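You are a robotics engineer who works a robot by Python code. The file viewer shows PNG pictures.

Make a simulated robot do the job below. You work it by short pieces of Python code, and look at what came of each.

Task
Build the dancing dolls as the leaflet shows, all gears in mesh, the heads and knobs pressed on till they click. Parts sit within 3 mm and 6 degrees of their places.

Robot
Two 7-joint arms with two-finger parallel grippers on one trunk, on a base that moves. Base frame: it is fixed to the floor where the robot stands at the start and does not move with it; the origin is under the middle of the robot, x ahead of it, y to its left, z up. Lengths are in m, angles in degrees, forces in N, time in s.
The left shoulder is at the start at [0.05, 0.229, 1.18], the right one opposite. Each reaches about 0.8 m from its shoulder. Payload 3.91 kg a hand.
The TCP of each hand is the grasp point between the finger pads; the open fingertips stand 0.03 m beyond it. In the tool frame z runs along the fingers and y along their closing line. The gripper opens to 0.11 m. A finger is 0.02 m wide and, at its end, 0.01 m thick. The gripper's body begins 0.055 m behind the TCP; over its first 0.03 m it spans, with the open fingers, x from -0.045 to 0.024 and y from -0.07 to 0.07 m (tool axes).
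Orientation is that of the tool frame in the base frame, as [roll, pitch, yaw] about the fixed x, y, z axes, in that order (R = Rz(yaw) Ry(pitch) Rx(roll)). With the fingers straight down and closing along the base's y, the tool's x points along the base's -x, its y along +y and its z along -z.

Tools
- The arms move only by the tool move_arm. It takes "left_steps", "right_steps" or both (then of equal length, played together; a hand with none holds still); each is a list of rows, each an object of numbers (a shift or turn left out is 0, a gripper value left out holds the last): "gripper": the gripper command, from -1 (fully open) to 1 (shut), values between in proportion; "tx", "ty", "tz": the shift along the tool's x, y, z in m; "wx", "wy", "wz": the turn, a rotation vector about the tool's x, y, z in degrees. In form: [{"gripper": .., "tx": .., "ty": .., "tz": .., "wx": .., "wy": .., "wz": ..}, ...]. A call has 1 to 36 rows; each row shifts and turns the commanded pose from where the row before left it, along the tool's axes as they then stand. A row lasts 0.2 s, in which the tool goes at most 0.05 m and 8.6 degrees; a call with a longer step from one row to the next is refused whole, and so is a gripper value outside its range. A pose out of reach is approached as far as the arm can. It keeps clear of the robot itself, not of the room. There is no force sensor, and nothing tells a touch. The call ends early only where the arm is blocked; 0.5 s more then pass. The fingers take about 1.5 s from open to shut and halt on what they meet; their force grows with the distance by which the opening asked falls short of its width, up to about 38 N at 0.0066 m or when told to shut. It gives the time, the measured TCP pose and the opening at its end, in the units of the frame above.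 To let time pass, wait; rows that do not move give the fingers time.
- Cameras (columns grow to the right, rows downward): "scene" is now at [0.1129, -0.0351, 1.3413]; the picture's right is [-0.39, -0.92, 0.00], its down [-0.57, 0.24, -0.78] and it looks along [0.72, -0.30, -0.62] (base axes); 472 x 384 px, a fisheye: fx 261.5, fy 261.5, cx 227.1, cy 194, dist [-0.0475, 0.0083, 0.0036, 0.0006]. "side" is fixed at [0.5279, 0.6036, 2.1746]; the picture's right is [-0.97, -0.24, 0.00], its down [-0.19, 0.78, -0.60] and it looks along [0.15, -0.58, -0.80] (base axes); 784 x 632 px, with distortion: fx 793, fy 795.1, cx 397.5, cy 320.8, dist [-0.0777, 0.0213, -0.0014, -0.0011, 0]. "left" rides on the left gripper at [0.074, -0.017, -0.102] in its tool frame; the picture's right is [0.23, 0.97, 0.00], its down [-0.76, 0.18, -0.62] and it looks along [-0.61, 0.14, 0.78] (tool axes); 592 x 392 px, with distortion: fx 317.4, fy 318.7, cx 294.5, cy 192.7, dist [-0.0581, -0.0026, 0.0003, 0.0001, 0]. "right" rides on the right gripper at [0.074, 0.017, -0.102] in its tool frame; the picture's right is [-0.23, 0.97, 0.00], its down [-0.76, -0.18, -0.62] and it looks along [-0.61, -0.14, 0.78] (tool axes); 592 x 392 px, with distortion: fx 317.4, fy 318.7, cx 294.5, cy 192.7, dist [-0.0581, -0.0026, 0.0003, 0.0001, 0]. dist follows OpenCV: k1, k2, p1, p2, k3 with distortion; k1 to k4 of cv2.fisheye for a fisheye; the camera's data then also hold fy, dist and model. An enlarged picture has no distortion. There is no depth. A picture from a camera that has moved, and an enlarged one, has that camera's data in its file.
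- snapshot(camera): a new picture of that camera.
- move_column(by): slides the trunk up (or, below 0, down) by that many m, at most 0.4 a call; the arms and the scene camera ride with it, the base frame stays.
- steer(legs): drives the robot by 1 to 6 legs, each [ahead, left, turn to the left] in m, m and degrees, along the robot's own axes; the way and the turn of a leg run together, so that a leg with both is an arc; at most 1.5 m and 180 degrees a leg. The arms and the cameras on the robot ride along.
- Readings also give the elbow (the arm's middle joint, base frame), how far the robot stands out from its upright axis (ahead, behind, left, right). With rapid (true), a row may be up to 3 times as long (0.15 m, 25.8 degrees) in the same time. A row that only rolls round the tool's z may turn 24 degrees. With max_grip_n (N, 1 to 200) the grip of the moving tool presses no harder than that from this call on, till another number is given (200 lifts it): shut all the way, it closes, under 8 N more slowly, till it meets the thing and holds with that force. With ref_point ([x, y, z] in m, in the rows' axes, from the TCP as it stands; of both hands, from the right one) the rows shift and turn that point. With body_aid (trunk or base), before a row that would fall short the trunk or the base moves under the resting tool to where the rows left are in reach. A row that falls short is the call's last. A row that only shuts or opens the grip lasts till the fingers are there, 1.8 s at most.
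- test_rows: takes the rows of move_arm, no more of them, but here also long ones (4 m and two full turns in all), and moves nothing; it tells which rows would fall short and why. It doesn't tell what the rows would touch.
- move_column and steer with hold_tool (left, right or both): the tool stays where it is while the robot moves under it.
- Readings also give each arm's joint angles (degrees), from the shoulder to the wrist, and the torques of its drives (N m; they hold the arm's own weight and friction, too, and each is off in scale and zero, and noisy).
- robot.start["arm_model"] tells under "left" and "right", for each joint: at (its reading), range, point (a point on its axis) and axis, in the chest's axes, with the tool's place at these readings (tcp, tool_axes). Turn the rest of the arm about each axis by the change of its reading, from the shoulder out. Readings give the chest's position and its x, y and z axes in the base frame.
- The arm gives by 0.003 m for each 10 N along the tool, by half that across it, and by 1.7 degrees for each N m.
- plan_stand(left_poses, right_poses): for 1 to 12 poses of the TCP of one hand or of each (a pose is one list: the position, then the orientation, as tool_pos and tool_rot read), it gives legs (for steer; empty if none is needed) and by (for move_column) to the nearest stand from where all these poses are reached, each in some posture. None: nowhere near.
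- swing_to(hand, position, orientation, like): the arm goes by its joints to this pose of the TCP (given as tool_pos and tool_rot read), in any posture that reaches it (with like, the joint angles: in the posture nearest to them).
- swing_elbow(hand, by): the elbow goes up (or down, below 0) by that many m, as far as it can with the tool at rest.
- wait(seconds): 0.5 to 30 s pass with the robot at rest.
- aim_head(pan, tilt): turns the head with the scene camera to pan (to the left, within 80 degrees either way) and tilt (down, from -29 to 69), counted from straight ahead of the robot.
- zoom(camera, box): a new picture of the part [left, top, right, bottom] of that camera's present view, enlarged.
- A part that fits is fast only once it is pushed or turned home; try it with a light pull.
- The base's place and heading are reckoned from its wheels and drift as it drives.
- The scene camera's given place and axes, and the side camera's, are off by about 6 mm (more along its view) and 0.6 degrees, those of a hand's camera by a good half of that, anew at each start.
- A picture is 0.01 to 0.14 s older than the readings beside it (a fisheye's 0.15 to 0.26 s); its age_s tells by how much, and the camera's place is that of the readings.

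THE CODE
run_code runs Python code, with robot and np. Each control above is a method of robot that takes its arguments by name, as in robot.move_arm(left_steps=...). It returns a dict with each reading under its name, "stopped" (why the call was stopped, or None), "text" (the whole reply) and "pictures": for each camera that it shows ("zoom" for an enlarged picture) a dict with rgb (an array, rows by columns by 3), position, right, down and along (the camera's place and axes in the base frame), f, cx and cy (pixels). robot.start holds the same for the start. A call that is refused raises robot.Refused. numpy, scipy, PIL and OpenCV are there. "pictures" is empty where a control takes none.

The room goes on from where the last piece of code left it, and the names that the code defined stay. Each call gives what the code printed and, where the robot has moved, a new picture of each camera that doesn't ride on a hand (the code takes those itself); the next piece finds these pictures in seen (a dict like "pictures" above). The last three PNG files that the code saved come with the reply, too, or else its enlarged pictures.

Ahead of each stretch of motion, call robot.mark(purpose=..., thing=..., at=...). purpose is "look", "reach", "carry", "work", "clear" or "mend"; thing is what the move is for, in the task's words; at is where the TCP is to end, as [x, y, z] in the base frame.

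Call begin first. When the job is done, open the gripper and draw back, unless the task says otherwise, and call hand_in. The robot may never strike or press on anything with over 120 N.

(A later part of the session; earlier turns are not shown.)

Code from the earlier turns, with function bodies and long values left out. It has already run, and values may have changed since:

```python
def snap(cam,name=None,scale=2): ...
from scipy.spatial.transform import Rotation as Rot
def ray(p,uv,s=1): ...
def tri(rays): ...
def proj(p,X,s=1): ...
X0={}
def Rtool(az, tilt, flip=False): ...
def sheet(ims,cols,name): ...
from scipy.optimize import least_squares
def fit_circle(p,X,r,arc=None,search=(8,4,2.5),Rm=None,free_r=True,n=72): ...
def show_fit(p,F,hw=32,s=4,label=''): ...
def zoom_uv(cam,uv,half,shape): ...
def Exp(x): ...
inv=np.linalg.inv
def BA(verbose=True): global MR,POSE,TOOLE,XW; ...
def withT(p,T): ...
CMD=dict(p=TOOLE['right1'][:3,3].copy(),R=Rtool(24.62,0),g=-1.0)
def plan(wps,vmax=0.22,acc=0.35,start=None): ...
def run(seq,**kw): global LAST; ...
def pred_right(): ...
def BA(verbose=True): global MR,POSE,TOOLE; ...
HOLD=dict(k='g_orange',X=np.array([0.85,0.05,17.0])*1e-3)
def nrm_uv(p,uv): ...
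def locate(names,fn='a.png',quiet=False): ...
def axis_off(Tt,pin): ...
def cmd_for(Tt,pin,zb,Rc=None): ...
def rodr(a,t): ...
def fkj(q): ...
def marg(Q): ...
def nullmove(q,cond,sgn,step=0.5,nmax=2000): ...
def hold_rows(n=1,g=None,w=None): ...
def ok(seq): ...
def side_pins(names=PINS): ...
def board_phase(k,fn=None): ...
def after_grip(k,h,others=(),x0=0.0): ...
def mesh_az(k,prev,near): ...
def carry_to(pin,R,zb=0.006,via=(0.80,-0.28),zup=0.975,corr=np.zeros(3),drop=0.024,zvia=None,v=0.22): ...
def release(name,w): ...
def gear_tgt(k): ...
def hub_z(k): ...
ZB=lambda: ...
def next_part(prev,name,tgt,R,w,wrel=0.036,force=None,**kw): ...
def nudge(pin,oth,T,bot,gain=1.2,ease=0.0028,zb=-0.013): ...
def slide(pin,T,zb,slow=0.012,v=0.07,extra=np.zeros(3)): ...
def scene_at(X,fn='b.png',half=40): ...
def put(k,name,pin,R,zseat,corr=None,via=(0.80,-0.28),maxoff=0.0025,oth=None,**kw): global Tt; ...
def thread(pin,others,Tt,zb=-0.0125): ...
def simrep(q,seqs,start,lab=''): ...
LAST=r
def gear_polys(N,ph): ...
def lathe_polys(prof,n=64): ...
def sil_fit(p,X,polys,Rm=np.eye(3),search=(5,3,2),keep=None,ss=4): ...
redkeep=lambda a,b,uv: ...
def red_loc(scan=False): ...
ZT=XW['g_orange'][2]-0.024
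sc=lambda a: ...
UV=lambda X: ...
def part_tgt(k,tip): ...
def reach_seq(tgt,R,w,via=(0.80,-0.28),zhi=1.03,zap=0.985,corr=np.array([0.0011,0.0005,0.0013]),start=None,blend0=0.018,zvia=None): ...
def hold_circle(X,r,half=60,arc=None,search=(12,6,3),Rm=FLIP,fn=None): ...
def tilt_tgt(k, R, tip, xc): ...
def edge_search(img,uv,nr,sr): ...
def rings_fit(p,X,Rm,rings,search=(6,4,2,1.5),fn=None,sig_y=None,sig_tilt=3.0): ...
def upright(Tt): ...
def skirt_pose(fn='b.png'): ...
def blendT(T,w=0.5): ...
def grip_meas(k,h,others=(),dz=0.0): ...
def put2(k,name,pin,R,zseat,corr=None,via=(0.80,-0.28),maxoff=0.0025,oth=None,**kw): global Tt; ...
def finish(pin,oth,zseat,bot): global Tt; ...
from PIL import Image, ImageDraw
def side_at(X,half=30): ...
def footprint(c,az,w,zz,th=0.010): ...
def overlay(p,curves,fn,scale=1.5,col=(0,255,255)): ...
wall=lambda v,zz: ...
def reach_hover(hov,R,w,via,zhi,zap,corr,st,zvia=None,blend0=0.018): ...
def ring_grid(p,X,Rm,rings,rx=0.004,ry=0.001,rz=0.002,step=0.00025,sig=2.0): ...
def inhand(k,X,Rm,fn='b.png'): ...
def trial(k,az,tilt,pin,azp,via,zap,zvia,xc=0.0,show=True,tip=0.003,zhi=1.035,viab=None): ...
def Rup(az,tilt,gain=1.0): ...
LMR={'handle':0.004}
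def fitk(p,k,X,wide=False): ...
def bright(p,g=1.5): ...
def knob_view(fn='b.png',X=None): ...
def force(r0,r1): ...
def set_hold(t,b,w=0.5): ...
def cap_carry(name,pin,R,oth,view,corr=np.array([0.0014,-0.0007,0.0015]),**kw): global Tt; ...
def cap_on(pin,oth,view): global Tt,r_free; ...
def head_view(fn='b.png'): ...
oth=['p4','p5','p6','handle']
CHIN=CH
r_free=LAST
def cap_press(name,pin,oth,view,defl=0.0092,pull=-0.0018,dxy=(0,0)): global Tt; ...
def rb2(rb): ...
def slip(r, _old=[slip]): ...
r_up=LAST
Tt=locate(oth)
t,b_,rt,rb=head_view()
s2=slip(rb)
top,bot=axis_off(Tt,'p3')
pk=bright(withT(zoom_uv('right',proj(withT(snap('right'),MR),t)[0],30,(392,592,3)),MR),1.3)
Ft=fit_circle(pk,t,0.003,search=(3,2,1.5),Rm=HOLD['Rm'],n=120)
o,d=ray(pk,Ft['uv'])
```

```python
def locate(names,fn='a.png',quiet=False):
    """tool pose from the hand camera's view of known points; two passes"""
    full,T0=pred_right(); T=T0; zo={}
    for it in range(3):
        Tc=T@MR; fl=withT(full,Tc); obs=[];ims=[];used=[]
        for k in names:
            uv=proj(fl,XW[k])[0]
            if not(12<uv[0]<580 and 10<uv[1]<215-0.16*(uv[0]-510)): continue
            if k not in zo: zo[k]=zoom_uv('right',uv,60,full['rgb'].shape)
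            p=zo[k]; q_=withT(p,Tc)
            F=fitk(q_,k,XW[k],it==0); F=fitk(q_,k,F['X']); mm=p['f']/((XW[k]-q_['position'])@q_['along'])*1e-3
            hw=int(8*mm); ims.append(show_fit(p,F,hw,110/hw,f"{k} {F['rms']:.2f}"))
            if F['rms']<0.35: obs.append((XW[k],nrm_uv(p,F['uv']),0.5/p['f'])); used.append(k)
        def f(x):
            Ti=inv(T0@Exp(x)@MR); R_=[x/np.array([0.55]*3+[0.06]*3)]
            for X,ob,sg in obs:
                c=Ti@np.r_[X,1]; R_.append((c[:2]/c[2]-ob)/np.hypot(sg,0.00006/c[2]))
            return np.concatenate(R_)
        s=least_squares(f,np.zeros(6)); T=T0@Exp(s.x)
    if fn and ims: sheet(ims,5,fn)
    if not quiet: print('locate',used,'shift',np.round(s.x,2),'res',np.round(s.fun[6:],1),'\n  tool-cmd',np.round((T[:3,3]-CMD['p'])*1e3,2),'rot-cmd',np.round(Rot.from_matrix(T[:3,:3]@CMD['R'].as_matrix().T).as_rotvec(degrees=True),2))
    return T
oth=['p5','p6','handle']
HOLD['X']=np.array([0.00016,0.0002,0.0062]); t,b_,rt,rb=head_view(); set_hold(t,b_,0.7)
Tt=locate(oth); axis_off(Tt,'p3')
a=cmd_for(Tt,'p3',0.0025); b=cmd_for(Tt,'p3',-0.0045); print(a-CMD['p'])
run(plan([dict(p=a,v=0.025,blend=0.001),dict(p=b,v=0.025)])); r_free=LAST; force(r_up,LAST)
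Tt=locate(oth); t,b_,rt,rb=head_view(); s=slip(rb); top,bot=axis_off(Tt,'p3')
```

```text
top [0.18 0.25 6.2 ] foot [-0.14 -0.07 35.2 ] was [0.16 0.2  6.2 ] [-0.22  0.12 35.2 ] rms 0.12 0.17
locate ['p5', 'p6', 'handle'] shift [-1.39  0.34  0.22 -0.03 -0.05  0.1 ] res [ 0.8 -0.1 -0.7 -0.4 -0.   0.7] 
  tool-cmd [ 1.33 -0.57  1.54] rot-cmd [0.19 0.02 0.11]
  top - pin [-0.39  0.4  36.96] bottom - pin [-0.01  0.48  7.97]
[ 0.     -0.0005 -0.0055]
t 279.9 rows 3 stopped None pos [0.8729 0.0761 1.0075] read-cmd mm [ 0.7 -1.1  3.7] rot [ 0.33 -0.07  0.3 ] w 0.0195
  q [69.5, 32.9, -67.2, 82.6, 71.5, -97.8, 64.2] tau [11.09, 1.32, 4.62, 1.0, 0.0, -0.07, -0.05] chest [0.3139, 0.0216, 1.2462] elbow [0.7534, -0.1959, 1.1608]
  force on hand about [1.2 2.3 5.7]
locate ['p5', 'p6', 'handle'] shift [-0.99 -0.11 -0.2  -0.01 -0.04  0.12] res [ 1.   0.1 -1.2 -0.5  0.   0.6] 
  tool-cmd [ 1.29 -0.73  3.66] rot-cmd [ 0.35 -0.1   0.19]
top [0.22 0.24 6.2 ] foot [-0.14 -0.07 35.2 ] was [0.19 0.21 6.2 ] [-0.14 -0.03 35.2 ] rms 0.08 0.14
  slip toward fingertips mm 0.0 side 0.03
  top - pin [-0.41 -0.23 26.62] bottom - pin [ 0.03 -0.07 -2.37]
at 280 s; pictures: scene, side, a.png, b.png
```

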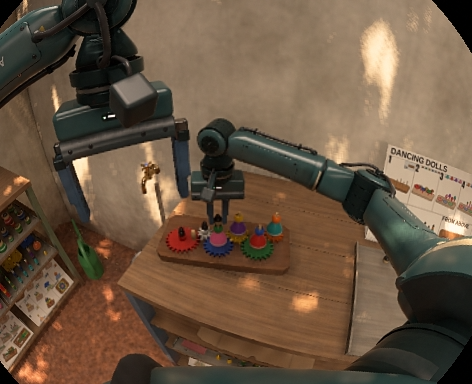

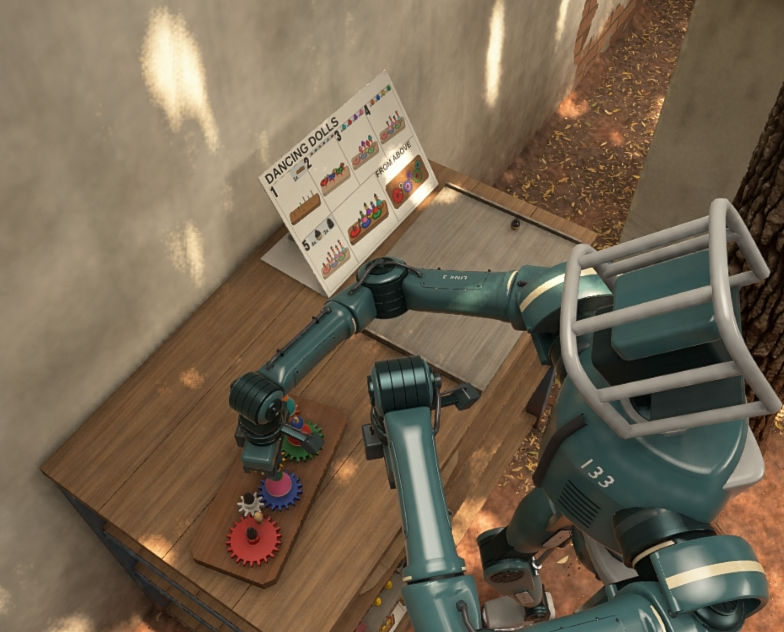

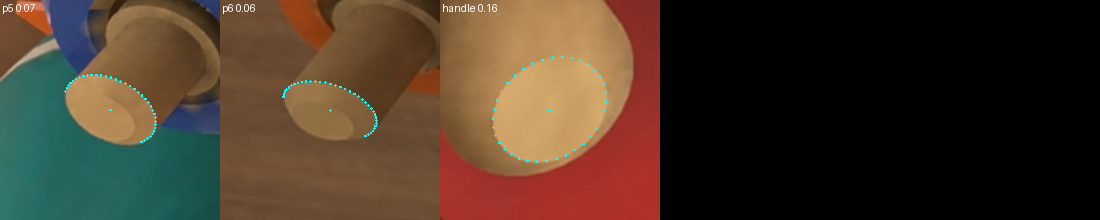

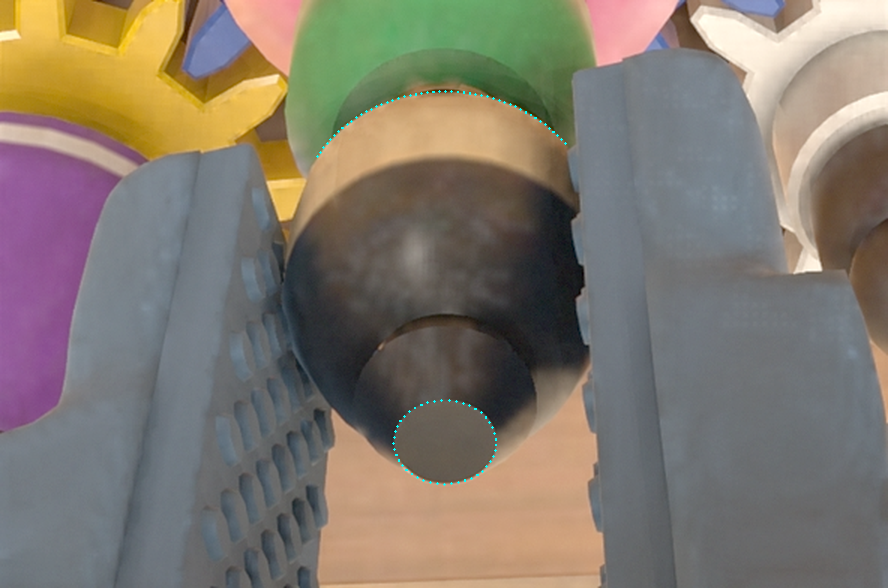

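```python
def state(pin,oth,view,zfree=0.0015):
    global Tt
    Tt=locate(oth,quiet=True); t,b_,rt,rb=view(); s=slip(rb); bot=(Tt@np.r_[HOLD['X']+HOLD['ax']*HOLD['h'],1])[:3]-XW[pin]
    tw=(Tt@np.r_[t,1])[:3]-XW[pin]; bw=(Tt@np.r_[b_,1])[:3]-XW[pin]
    print('==> foot z',round((bot[2]-s)*1e3,2),'sprung',np.round((Tt[:3,3]-CMD['p']-[0,0,zfree])*1e3,2),'top xy',np.round(tw[:2]*1e3,2),'foot xy',np.round(bw[:2]*1e3,2)); return bot[2]-s
robot.mark(purpose='work',thing='head',at=[float(Tt[0,3]),float(Tt[1,3]),float(Tt[2,3]-0.0056)])
for i in range(4):
    run(plan([dict(p=CMD['p']+[0,0,-0.0033],v=0.018)])); force(r_up,LAST); state('p3',oth,head_view)
```

```text
t 280.6 rows 2 stopped None pos [0.8727 0.076  1.0066] read-cmd mm [ 0.5 -1.2  6.1] rot [ 0.23 -0.08  0.2 ] w 0.0195
  q [69.5, 32.7, -67.3, 82.4, 71.4, -97.8, 64.2] tau [10.65, -0.19, 3.99, 0.54, -0.01, 0.22, -0.05] chest [0.3138, 0.0214, 1.2461] elbow [0.7503, -0.2001, 1.1584]
  force on hand about [-0.3 -1.2  8.6]
top [0.22 0.23 6.2 ] foot [-0.13 -0.07 35.2 ] was [0.19 0.21 6.2 ] [-0.14 -0.03 35.2 ] rms 0.08 0.12
  slip toward fingertips mm 0.02 side 0.03
==> foot z -3.62 sprung [ 1.37 -0.52  4.23] top xy [-0.36 -0.  ] foot xy [0.09 0.06]
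t 281.3 rows 2 stopped None pos [0.8733 0.0768 1.0019] read-cmd mm [ 1.1 -0.4  4.7] rot [ 0.13 -0.09  0.3 ] w 0.0195
  q [69.1, 32.7, -67.4, 82.3, 71.1, -97.5, 64.1] tau [10.43, -0.22, 4.11, 0.38, -0.02, 0.33, -0.09] chest [0.3139, 0.0214, 1.2461] elbow [0.7531, -0.1973, 1.1586]
  force on hand about [-0.8 -1.6  9.2]
top [0.23 0.23 6.2 ] foot [-0.13 -0.07 35.2 ] was [0.19 0.21 6.2 ] [-0.14 -0.03 35.2 ] rms 0.09 0.11
  slip toward fingertips mm 0.02 side 0.04
==> foot z -7.32 sprung [ 1.42 -0.59  3.83] top xy [-0.32 -0.09] foot xy [ 0.12 -0.04]
t 281.8 rows 2 stopped None pos [0.8733 0.0768 1.0014] read-cmd mm [ 1.1 -0.4  7.5] rot [ 0.13 -0.09  0.4 ] w 0.0195
  q [69.0, 32.6, -67.4, 82.1, 71.1, -97.4, 64.0] tau [8.04, 0.25, 3.37, 0.55, -0.02, 0.56, -0.03] chest [0.313, 0.0208, 1.2474] elbow [0.7498, -0.1974, 1.1539]
  force on hand about [ 0.  -0.9 12.8]
top [0.2  0.23 6.2 ] foot [-0.12 -0.08 35.2 ] was [0.19 0.21 6.2 ] [-0.14 -0.03 35.2 ] rms 0.08 0.1
  slip toward fingertips mm 0.02 side 0.04
==> foot z -8.2 sprung [ 1.41 -0.62  6.25] top xy [-0.3  -0.11] foot xy [ 0.11 -0.07]
t 282.4 rows 2 stopped None pos [0.8733 0.077  1.0006] read-cmd mm [ 1.1 -0.2 10. ] rot [ 0.34 -0.17  0.4 ] w 0.0198
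  q [68.9, 32.7, -67.4, 82.0, 71.0, -97.0, 63.8] tau [7.43, 1.1, 2.78, 0.16, -0.37, 0.46, -0.03] chest [0.3127, 0.0209, 1.2474] elbow [0.7501, -0.1966, 1.1557]
  force on hand about [-0.8  0.3 14.2]
top [-0.54  0.08  6.2 ] foot [-0.3  -0.21 35.2 ] was [0.19 0.21 6.2 ] [-0.14 -0.03 35.2 ] rms 0.16 0.13
  slip toward fingertips mm -0.47 side 0.11
==> foot z -8.61 sprung [ 1.56 -0.71  8.66] top xy [ 0.62 -0.26] foot xy [ 0.54 -0.17]
at 282 s; pictures: scene, side, a.png, b.png
```

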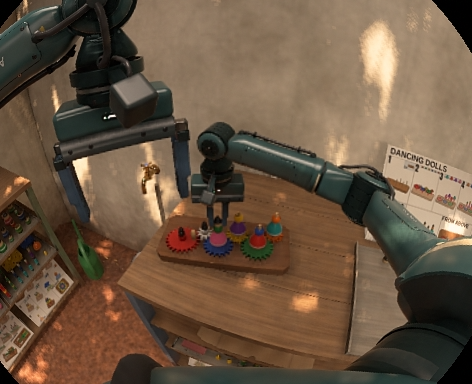

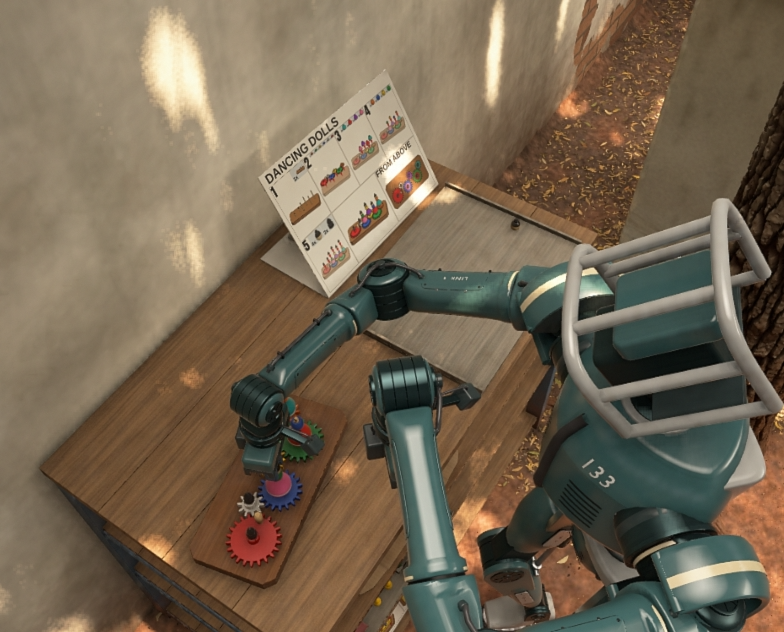

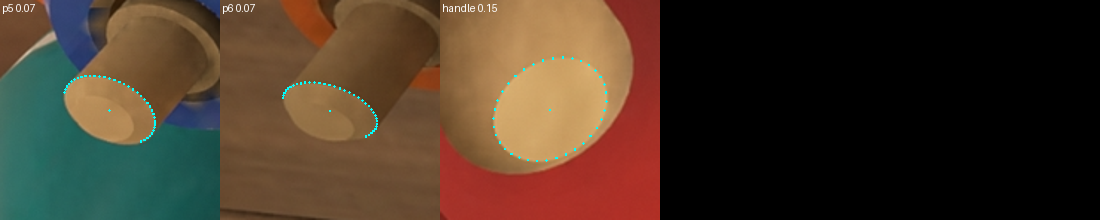

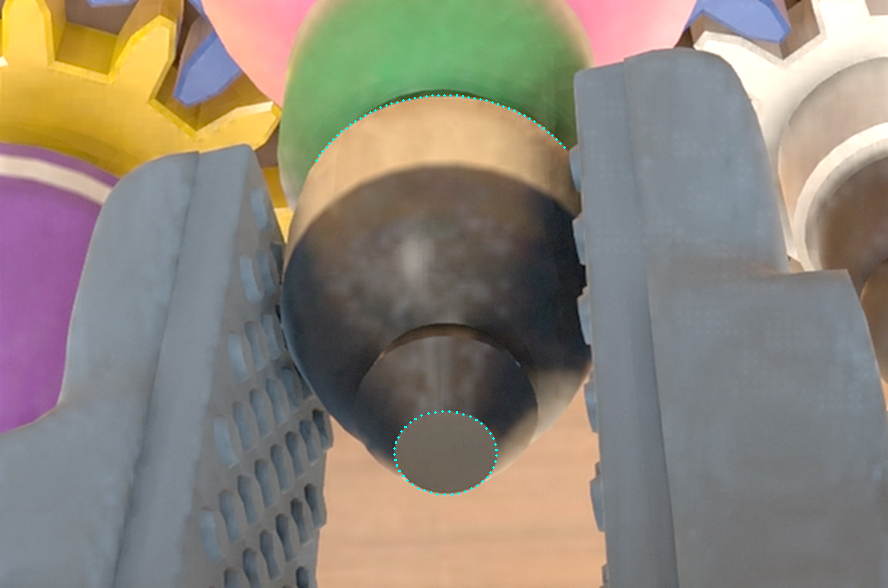

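```python
run(plan([dict(p=CMD['p']+[0,0,-0.0035],v=0.018)]),max_grip_n=200); force(r_up,LAST); z1=state('p3',oth,head_view)
run(plan([dict(p=np.r_[CMD['p'][:2],Tt[2,3]+0.004],v=0.025)])); force(r_up,LAST); z2=state('p3',oth,head_view); scene_at(XW['p3']+[0,0,0.005],'c.png',20)
```

```text
t 283.1 rows 2 stopped None pos [0.8728 0.0754 0.9991] read-cmd mm [ 0.6 -1.8 12. ] rot [ 0.45 -0.26  0.  ] w 0.0196
  q [68.7, 32.6, -67.3, 81.9, 70.7, -96.9, 64.1] tau [5.25, -0.28, 0.91, -0.47, -0.01, 0.72, -0.1] chest [0.3111, 0.0206, 1.247] elbow [0.7468, -0.1954, 1.1544]
  force on hand about [-1.2 -2.6 20.2]
top [-1.24 -0.12  6.2 ] foot [-0.62 -0.38 35.2 ] was [0.19 0.21 6.2 ] [-0.14 -0.03 35.2 ] rms 0.2 0.22
  slip toward fingertips mm -1.16 side 0.18
==> foot z -9.14 sprung [ 1.81 -0.55 10.93] top xy [ 1.58 -0.23] foot xy [ 1.18 -0.06]
t 284.3 rows 4 stopped None pos [0.8737 0.0759 1.004 ] read-cmd mm [ 1.5 -1.3  0.4] rot [0.1  0.31 0.  ] w 0.0196
  q [69.1, 32.5, -67.0, 81.8, 71.2, -97.9, 64.1] tau [18.69, 0.83, 8.67, 1.81, -0.3, 0.05, -0.07] chest [0.3142, 0.0221, 1.2451] elbow [0.7499, -0.1983, 1.1582]
  force on hand about [-1.1  0.9 -8.1]
top [-1.3  -0.15  6.2 ] foot [-0.71 -0.38 35.2 ] was [0.19 0.21 6.2 ] [-0.14 -0.03 35.2 ] rms 0.24 0.25
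  slip toward fingertips mm -1.3 side 0.16
==> foot z -5.65 sprung [ 1.53 -0.98 -2.14] top xy [ 1.31 -0.73] foot xy [ 0.64 -0.75]
at 284 s; pictures: scene, side, a.png, b.png, c.png
```

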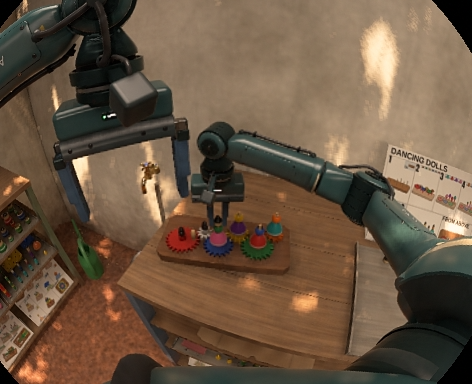

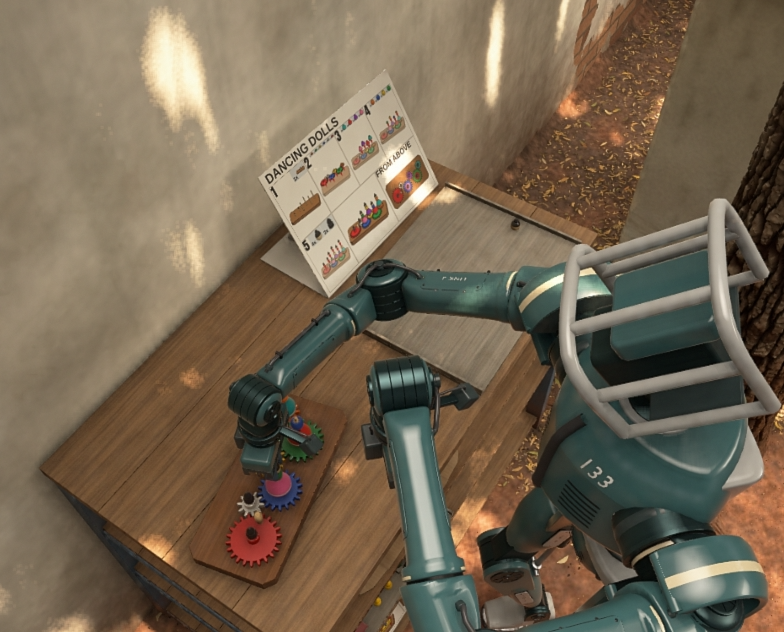

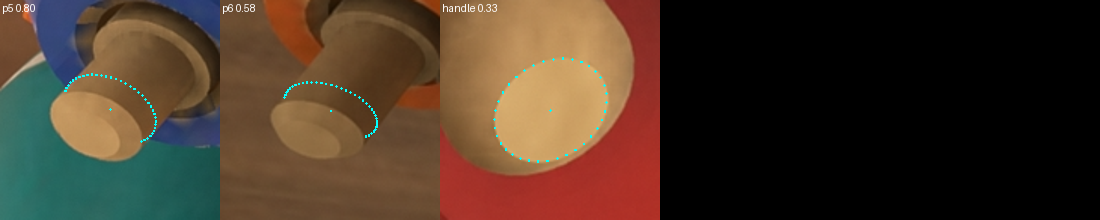

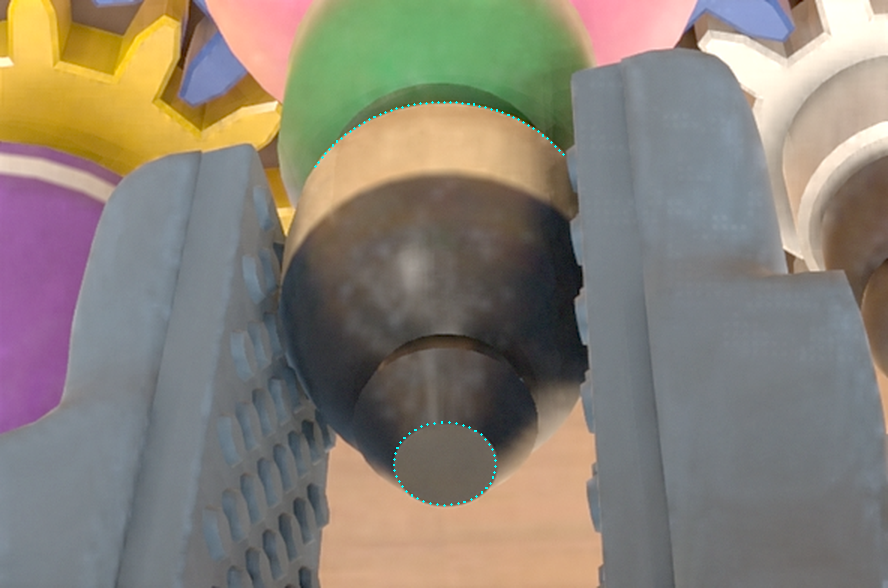

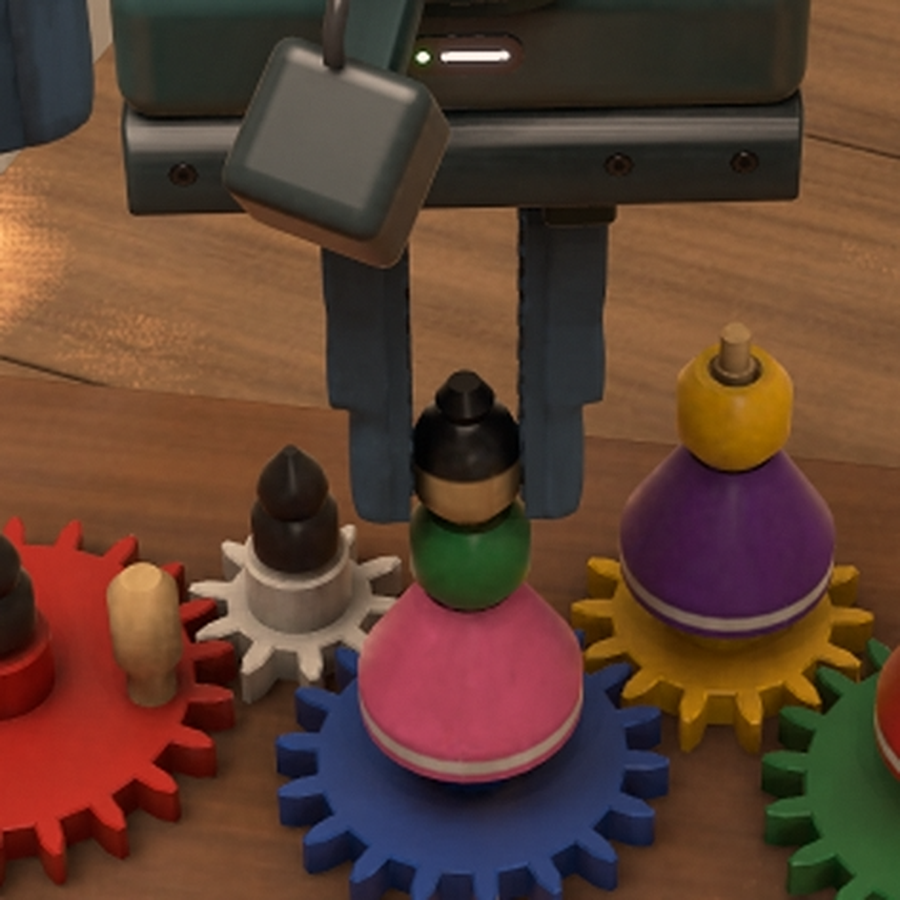

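```python
def head_world(pin,oth,z0=0.022,fn='b.png'):
    """height of a free-standing head's top above the pin's reference, from the ray to its flat top"""
    global Tt
    Tt=locate(oth); full=snap('right'); Tc=Tt@MR; X=XW[pin]+[0,0,z0]
    pk=bright(withT(zoom_uv('right',proj(withT(full,Tc),X-[0,0,0.013])[0],62,full['rgb'].shape),Tc),1.3)
    best=None
    a=ring_grid(pk,X,np.eye(3),[(0.003,0,(-180,176)),(CHIN[0],-CHIN[1],(-50,60)),(0.0106,-0.01519,(-50,75))],rx=0.003,ry=0.001,rz=0.0,step=0.00015,sig=1.2)
    Ft=fit_circle(pk,a,0.003,search=(3,2,1.5),n=90,free_r=False); Fb=fit_circle(pk,a-[0,0,CHIN[1]],CHIN[0],search=(4,3,2),arc=(-50,60),n=100,free_r=False)
    im=Image.fromarray(pk['rgb']).resize((888,588),Image.LANCZOS); dr=ImageDraw.Draw(im)
    for F_ in (Ft,Fb):
        for u in F_['curve'][::2]: dr.ellipse([1.5*u[0]-0.7,1.5*u[1]-0.7,1.5*u[0]+1.2,1.5*u[1]+1.2],fill='cyan')
    if fn: im.save(fn)
    for nm,F_,dz in (('top',Ft,0.029),('chin',Fb,0.029-CHIN[1])):
        Xq,res=tri([(XW[pin],np.array([0,0,1.])),ray(pk,F_['uv'])]); print(' ',nm,'-> foot z',round((Xq[2]-XW[pin][2]-dz)*1e3,2),'side',round(res[0]*2e3,2),'rms',round(F_['rms'],2))
    return ray(pk,Ft['uv'])
head_world('p3',oth,0.024)
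robot.mark(purpose='mend',thing='head',at=[float(a) for a in Tt[:3,3]])
run(hold_rows(1,w=0.030)); force(r_up,LAST)
head_world('p3',oth,0.023); scene_at(XW['p3']+[0,0,0.005],'c.png',20)
```

```text
locate [] shift [0. 0. 0. 0. 0. 0.] res [] 
  tool-cmd [ 1.91 -0.85 -0.4 ] rot-cmd [0.15 0.27 0.02]
  top -> foot z -4.14 side 0.29 rms 0.14
  chin -> foot z -4.51 side 0.42 rms 0.11
t 285.5 rows 1 stopped None pos [0.8737 0.0756 1.0051] read-cmd mm [ 1.5 -1.6  1.5] rot [0.1  0.31 0.  ] w 0.0306
  q [69.2, 32.6, -66.9, 81.9, 71.4, -98.1, 64.1] tau [14.04, -0.11, 6.04, 1.13, -0.06, 0.19, -0.08] chest [0.3138, 0.0219, 1.2452] elbow [0.7507, -0.1974, 1.1581]
  force on hand about [-0.5 -0.9  1.6]
locate ['p5', 'p6', 'handle'] shift [-1.02 -0.17  0.14 -0.03 -0.03  0.11] res [ 0.9  0.3 -1.  -0.8 -0.   0.6] 
  tool-cmd [ 2.47 -1.39  1.25] rot-cmd [ 0.16  0.28 -0.1 ]
  top -> foot z -5.05 side 0.04 rms 0.15
  chin -> foot z -5.46 side 0.04 rms 0.12
at 286 s; pictures: scene, side, a.png, b.png, c.png
```

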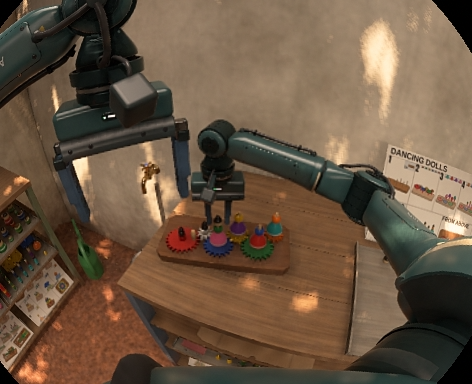

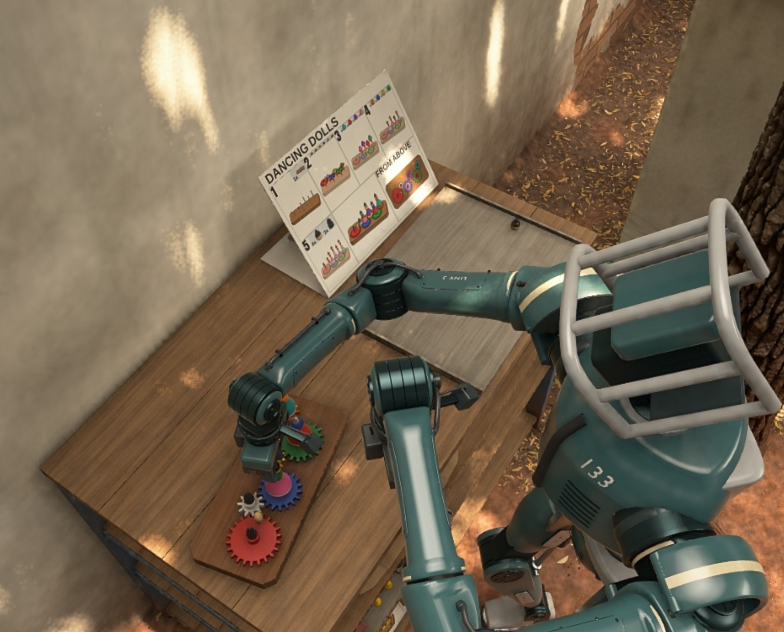

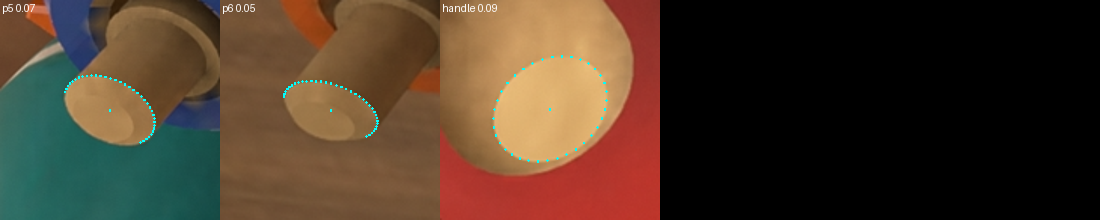

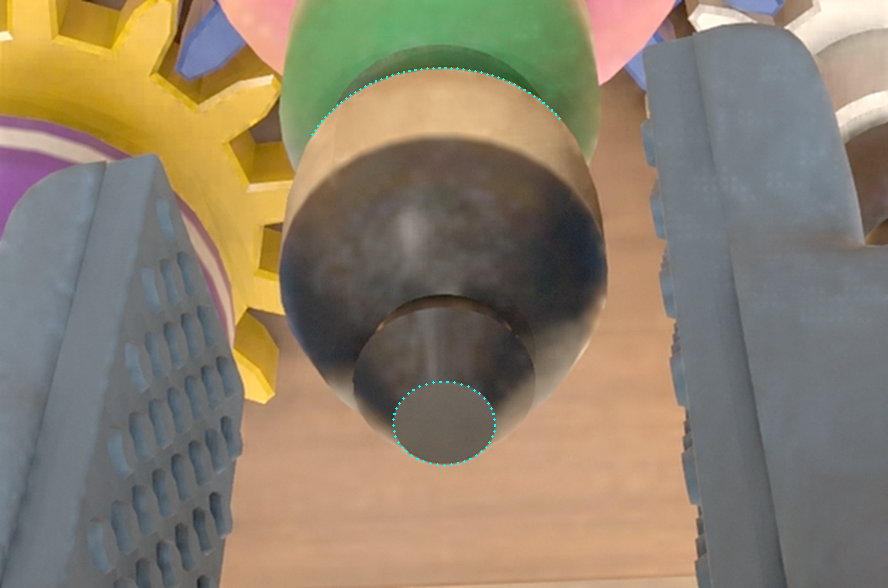

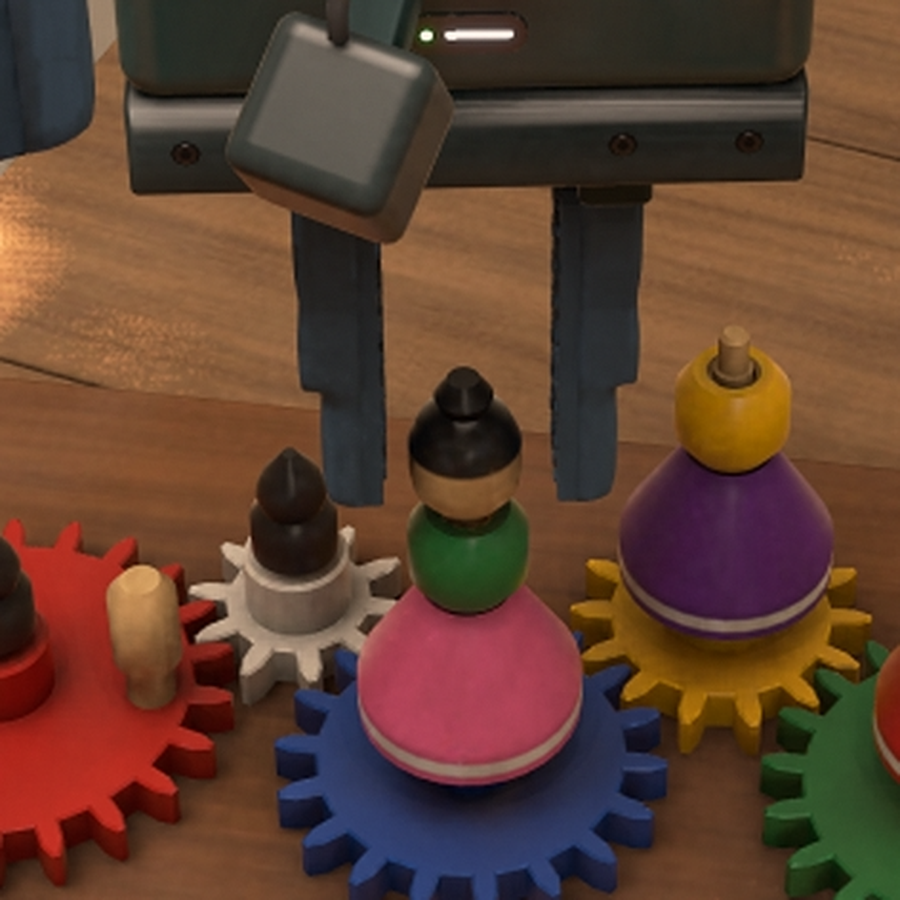

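```python
print('tool-pin',np.round((Tt[:3,3]-XW['p3'])*1e3,2))
d=np.r_[(XW['p3']-Tt[:3,3])[:2]*0.8,-0.002]
seq=[dict(CMD,p=CMD['p']+d),dict(CMD,p=CMD['p']+d,g=1.0)]
run(seq); Tt=locate(oth)
Rm=Tt[:3,:3].T; X=(inv(Tt)@np.r_[XW['p3']+[0,0,-0.0051+0.029],1])[:3]; HOLD.update(X=X,ax=-Rm[:,2],Rm=Rm.copy()); t,b_,rt,rb=head_view()
robot.mark(purpose='work',thing='head',at=[float(Tt[0,3]),float(Tt[1,3]),float(Tt[2,3]+0.0095)])
run(plan([dict(p=CMD['p']+[0,0,0.0098],v=0.025)])); force(r_up,LAST); state('p3',oth,head_view); print(np.round(Rot.from_matrix(Tt[:3,:3]@CMD['R'].as_matrix().T).as_rotvec(degrees=True),2), Tt[:3,:3]@HOLD['ax'])
```

```text
tool-pin [ 0.96 -1.16 30.14]
t 286.2 rows 2 stopped None pos [0.8744 0.0769 1.0029] read-cmd mm [ 2.9 -1.2  1.3] rot [0.1  0.31 0.  ] w 0.0193
  q [69.0, 32.5, -67.0, 82.0, 71.2, -97.9, 64.2] tau [13.41, -0.16, 5.98, 1.36, 0.04, 0.2, -0.08] chest [0.3137, 0.0219, 1.2452] elbow [0.7506, -0.1956, 1.1559]
locate ['p5', 'p6', 'handle'] shift [ 0.14 -0.22 -0.44 -0.   -0.01  0.08] res [ 0.7  0.5 -1.  -0.7  0.2  0.1] 
  tool-cmd [ 2.2  -1.38  0.97] rot-cmd [ 0.13  0.24 -0.11]
top [-0.08  0.36  3.96] foot [-0.01 -0.02 32.96] was [-0.11  0.18  3.96] [-0.17 -0.08 32.96] rms 0.25 0.12
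t 287.2 rows 3 stopped None pos [0.8727 0.0776 1.0129] read-cmd mm [ 1.2 -0.5  1.5] rot [0.1  0.31 0.  ] w 0.0193
  q [69.8, 32.4, -66.5, 82.5, 71.7, -99.1, 64.7] tau [14.27, 0.81, 6.2, 1.14, 0.06, 0.14, -0.13] chest [0.314, 0.022, 1.2452] elbow [0.7551, -0.1945, 1.1588]
  force on hand about [-0.2  0.9  0.5]
top [-0.08  0.35  3.96] foot [-0.03 -0.05 32.96] was [-0.11  0.18  3.96] [-0.17 -0.08 32.96] rms 0.24 0.16
  slip toward fingertips mm 0.23 side 0.02
==> foot z 5.2 sprung [1.26 0.11 0.2 ] top xy [-0.98  1.66] foot xy [-1.12  1.54]
[ 0.17  0.32 -0.11] [-0.0014  0.0007 -1.    ]
at 287 s; pictures: scene, side, a.png, b.png
```

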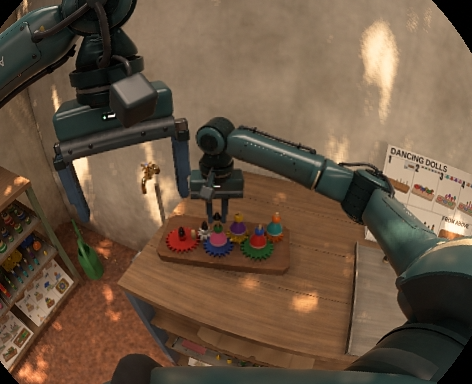

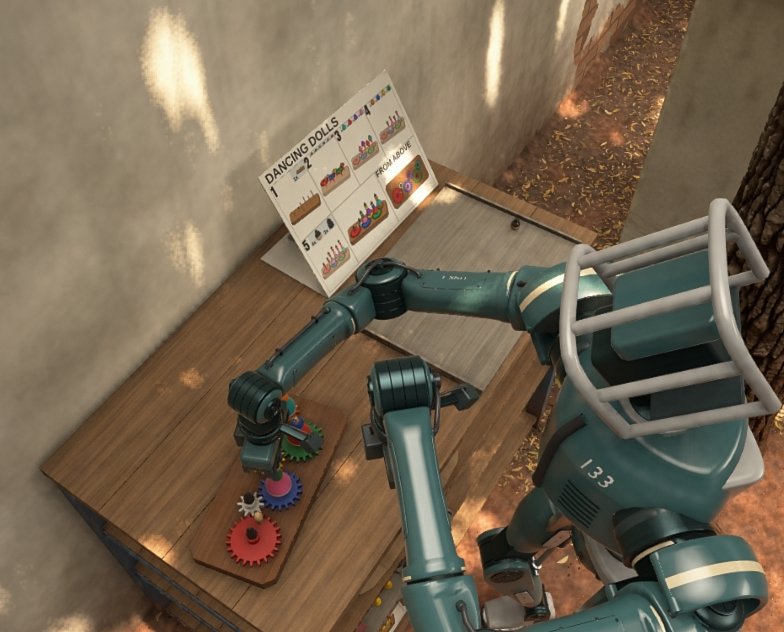

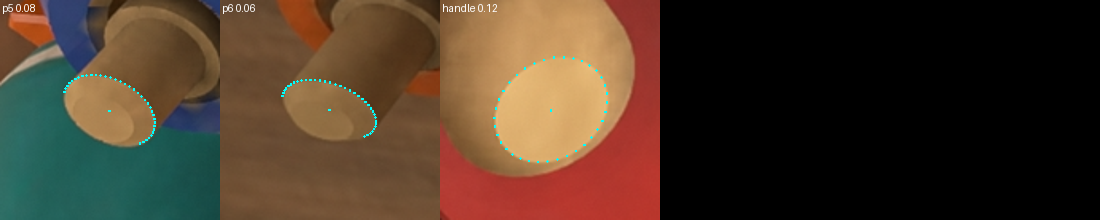

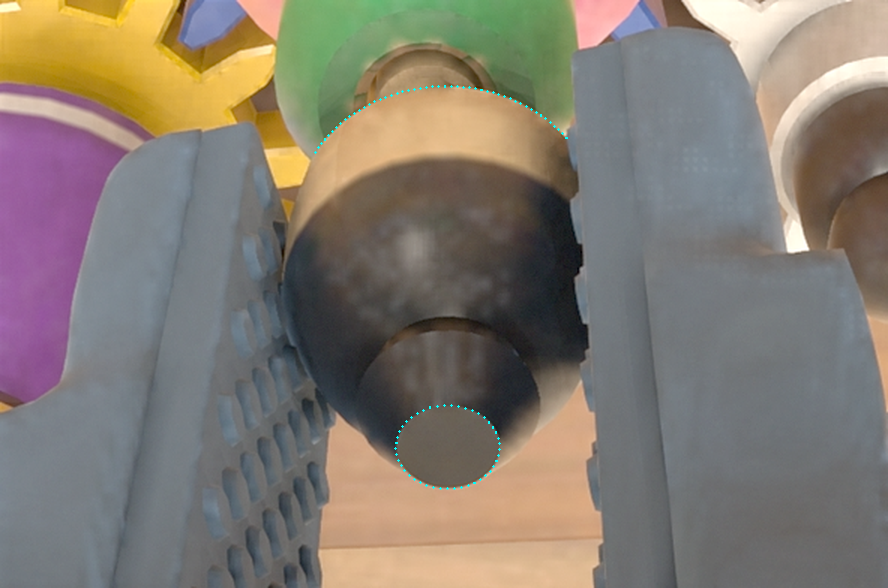

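```python
set_hold(np.array([-0.00008,0.00025,0.00396]),np.array([-0.00005,0.0,0.03296]),1.0)
T=Tt.copy(); T[:2,3]=CMD['p'][:2]+[0.0012,-0.0001]
a=cmd_for(T,'p3',0.0028); b=cmd_for(T,'p3',-0.0045); print(a-CMD['p'])
run(plan([dict(p=a,v=0.02,blend=0.0006),dict(p=b,v=0.025)])); force(r_up,LAST); z0_=state('p3',oth,head_view)
if z0_<-0.0012:
    zs=Tt[2,3]-(0.0081+z0_)
    robot.mark(purpose='work',thing='head',at=[float(Tt[0,3]),float(Tt[1,3]),float(zs)])
    run(plan([dict(p=np.r_[CMD['p'][:2],zs-0.0015-0.009],v=0.018)])); force(r_up,LAST); z1=state('p3',oth,head_view)
    if z1<-0.0075:
        run(plan([dict(p=np.r_[CMD['p'][:2],Tt[2,3]+0.0018],v=0.025)])); force(r_up,LAST); z2=state('p3',oth,head_view); head_world('p3',oth,0.021)
scene_at(XW['p3']+[0,0,0.005],'c.png',20)
```

```text
[ 0.0012 -0.0014 -0.0026]
t 288.0 rows 3 stopped None pos [0.8731 0.076  1.0062] read-cmd mm [ 0.5 -0.8  4.8] rot [0.41 0.13 0.  ] w 0.0193
  q [69.0, 32.7, -66.6, 82.3, 71.2, -98.0, 64.1] tau [10.57, 2.19, 4.51, 0.88, -0.28, -0.43, -0.08] chest [0.3135, 0.0207, 1.2456] elbow [0.7464, -0.1978, 1.1573]
  force on hand about [1.5 4.2 6. ]
top [-0.09  0.36  3.96] foot [-0.   -0.02 32.96] was [-0.08  0.25  3.96] [-0.05  0.   32.96] rms 0.22 0.14
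  slip toward fingertips mm 0.06 side 0.02
==> foot z -1.89 sprung [ 0.96 -0.27  2.87] top xy [-0.09 -0.07] foot xy [-0.19 -0.05]
t 289.0 rows 4 stopped None pos [0.873  0.0763 0.9998] read-cmd mm [ 0.4 -0.5 10.7] rot [ 0.43 -0.06  0.2 ] w 0.0193
  q [68.3, 32.7, -66.7, 82.1, 70.6, -97.2, 63.8] tau [5.19, 1.7, 1.45, -1.65, -0.87, 0.28, -0.08] chest [0.3114, 0.0217, 1.2463] elbow [0.7469, -0.1979, 1.155]
  force on hand about [-4.1  0.  20.5]
top [-0.09  0.36  3.96] foot [ 0.   -0.02 32.96] was [-0.08  0.25  3.96] [-0.05  0.   32.96] rms 0.21 0.14
  slip toward fingertips mm 0.07 side 0.01
==> foot z -7.88 sprung [ 0.81 -0.24  9.23] top xy [-0.23 -0.04] foot xy [-0.2   0.05]
t 289.9 rows 3 stopped None pos [0.8732 0.0765 0.9999] read-cmd mm [ 0.6 -0.3 -1.7] rot [0.21 0.22 0.1 ] w 0.0193
  q [68.5, 32.5, -66.6, 82.1, 70.8, -97.9, 63.9] tau [16.68, 2.09, 7.61, 1.13, -0.56, -0.2, -0.04] chest [0.3137, 0.0227, 1.2468] elbow [0.7508, -0.1974, 1.1541]
  force on hand about [-1.6  3.  -4.4]
top [-0.09  0.36  3.96] foot [ 0.01 -0.02 32.96] was [-0.08  0.25  3.96] [-0.05  0.   32.96] rms 0.23 0.14
  slip toward fingertips mm 0.08 side 0.01
==> foot z -7.8 sprung [ 1.   -0.09 -3.2 ] top xy [-0.05  0.09] foot xy [-0.22  0.  ]
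locate ['p5', 'p6', 'handle'] shift [-0.6  -0.02  0.19 -0.01 -0.01  0.07] res [ 0.9  0.5 -0.9 -0.6 -0.   0.2] 
  tool-cmd [ 1.   -0.09 -1.71] rot-cmd [0.19 0.25 0.05]
  top -> foot z -7.81 side 0.07 rms 0.21
  chin -> foot z -8.07 side 0.03 rms 0.14
at 290 s; pictures: scene, side, a.png, b.png, c.png
```

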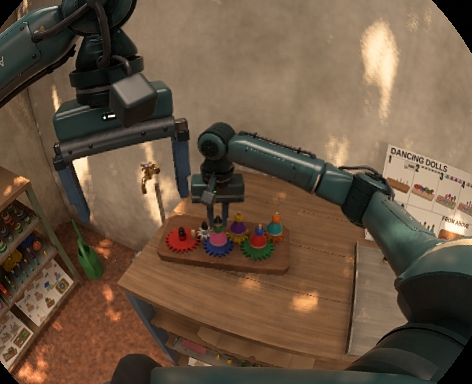

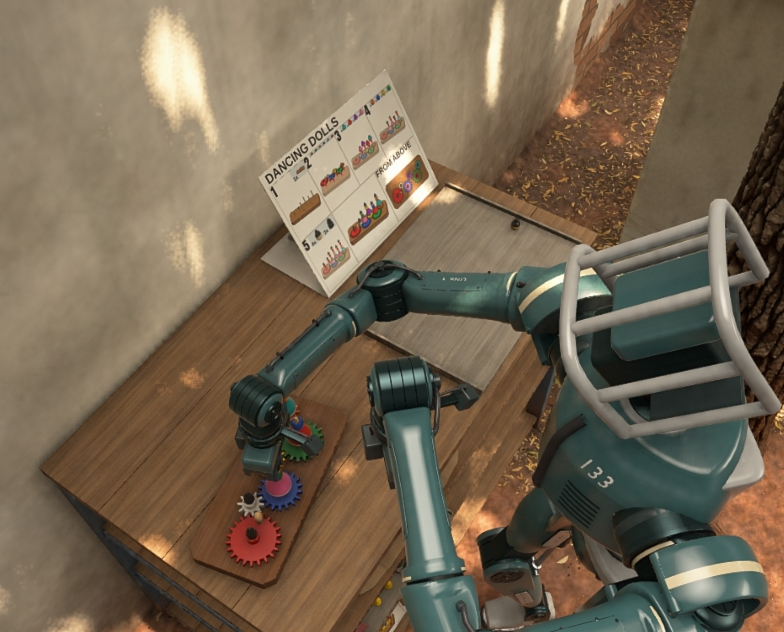

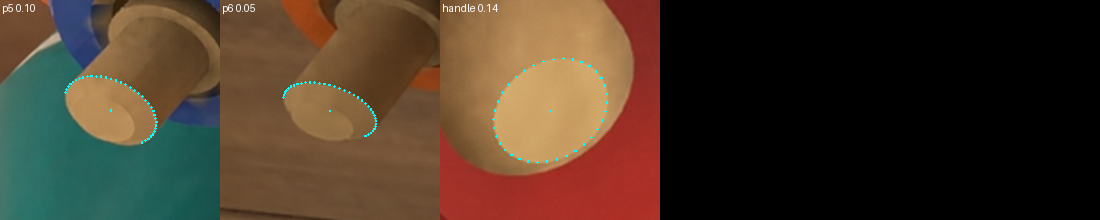

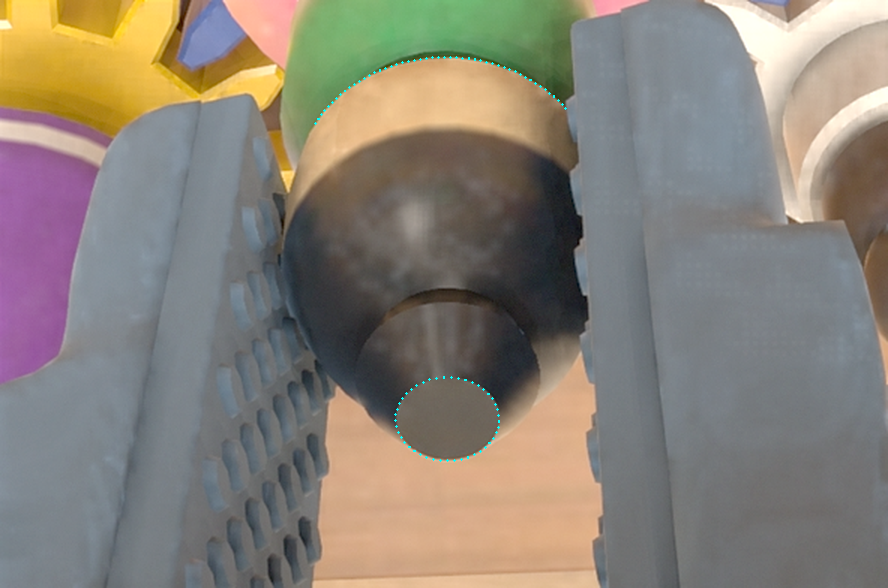

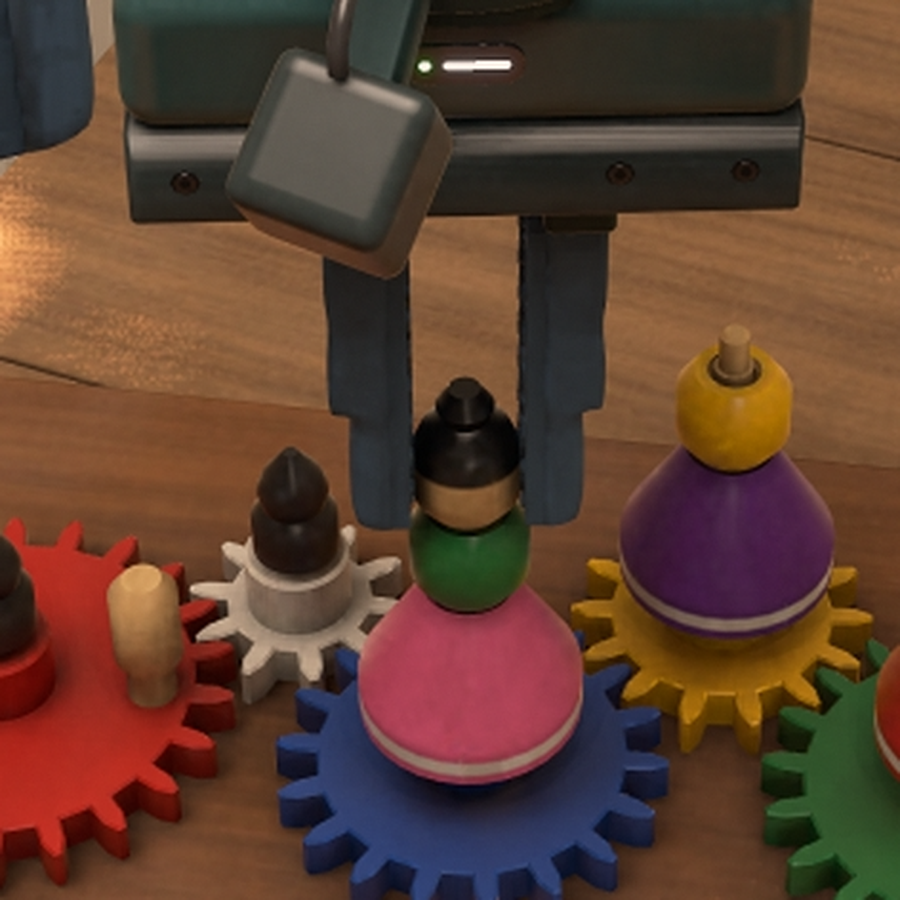

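```python
def add_head_lm(pin,r):
    X,res=tri([(XW[pin],np.array([0,0,1.])),r]); XW['H'+pin[1]]=np.r_[XW[pin][:2],XW[pin][2]+0.0211]; LMR['H'+pin[1]]=0.003; print('top at',np.round((X-XW[pin])*1e3,2),res)
add_head_lm('p3',head_world('p3',oth,0.021,fn=None))
def grip_head(k):
    global Tt
    full,Tt=pred_right(); print('tool-cmd',np.round((Tt[:3,3]-CMD['p'])*1e3,2))
    Rm=Tt[:3,:3].T; X=(inv(Tt)@np.r_[X0[k][:2],ZT+0.029,1])[:3]; print('expected top',np.round(X*1e3,2)); X[1]=0.0001
    HOLD.clear(); HOLD.update(k=k,X=X,h=0.029,ax=-Rm[:,2],Rm=Rm.copy()); t,b,rt,rb=head_view(None); HOLD['X']=t
    pk=bright(withT(zoom_uv('right',proj(withT(full,MR),t)[0],45,(392,592,3)),MR),1.3); Ft=fit_circle(pk,t,0.003,search=(3,2,1.5),Rm=Rm,n=120); o,d=ray(pk,Ft['uv'])
    Xs=o+d*np.linalg.norm(Ft['X']-o)*0.003/Ft['r']; print('by size',np.round(Xs*1e3,2),round(Ft['rms'],2))
    HOLD['X']=0.5*(t+Xs) if np.linalg.norm(t-Xs)<0.002 else t
    t,b,rt,rb=head_view(); HOLD['X']=t; return t,b
Rh=Rtool(-12,0); tgt=part_tgt('h1',0.003)
next_part('head','head',tgt,Rh,0.035,wrel=0.035,via=(0.82,-0.18),zhi=1.045,zvia=1.04,zap=0.975,corr=np.array([0.001,-0.0008,0.0018]))
grip_head('h1'); snap('right','c.png')
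```

```text
locate ['p5', 'p6', 'handle'] shift [-0.6  -0.02  0.19 -0.01 -0.01  0.07] res [ 0.9  0.5 -0.9 -0.6 -0.   0.2] 
  tool-cmd [ 1.   -0.09 -1.7 ] rot-cmd [0.19 0.25 0.05]
  top -> foot z -7.81 side 0.07 rms 0.22
  chin -> foot z -8.07 side 0.03 rms 0.12
top at [ 0.01  0.04 21.19] [3.677408545329362e-05, 3.6774085453253344e-05]
t 290.5 rows 1 stopped None pos [0.8742 0.0757 1.0017] read-cmd mm [ 1.6 -1.1  0.1] rot [0.22 0.12 0.1 ] w 0.0355
  q [68.6, 32.6, -66.6, 82.2, 70.7, -97.9, 64.0] tau [14.78, -0.18, 6.2, 1.27, 0.01, 0.09, -0.04] chest [0.3135, 0.0225, 1.2471] elbow [0.7502, -0.196, 1.1559]
t 295.5 rows 21 stopped None pos [ 0.8243 -0.4081  0.8989] read-cmd mm [ 2.5  0.7 -0.1] rot [ 0. -0.  0.] w 0.0194
  q [44.4, 95.9, -79.6, 87.4, 97.0, -55.3, 26.3] tau [3.41, 9.25, 5.55, -1.37, -0.01, 0.12, -0.07] chest [0.3134, 0.0224, 1.2464] elbow [0.5779, -0.4465, 1.2593]
tool-cmd [2.09 1.26 0.01]
expected top [ 0.64 -2.24  2.21]
top [-0.34 -0.07  2.21] foot [-0.16 -0.15 31.21] was [0.64 0.1  2.21] [ 0.61  0.1  31.21] rms 0.25 0.1
by size [0.35 0.14 1.26] 0.1
top [0.02 0.02 1.74] foot [ 0.06 -0.08 30.74] was [0.01 0.03 1.74] [-0.02  0.03 30.74] rms 0.16 0.11
at 296 s; pictures: scene, side, a.png, b.png, c.png
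```

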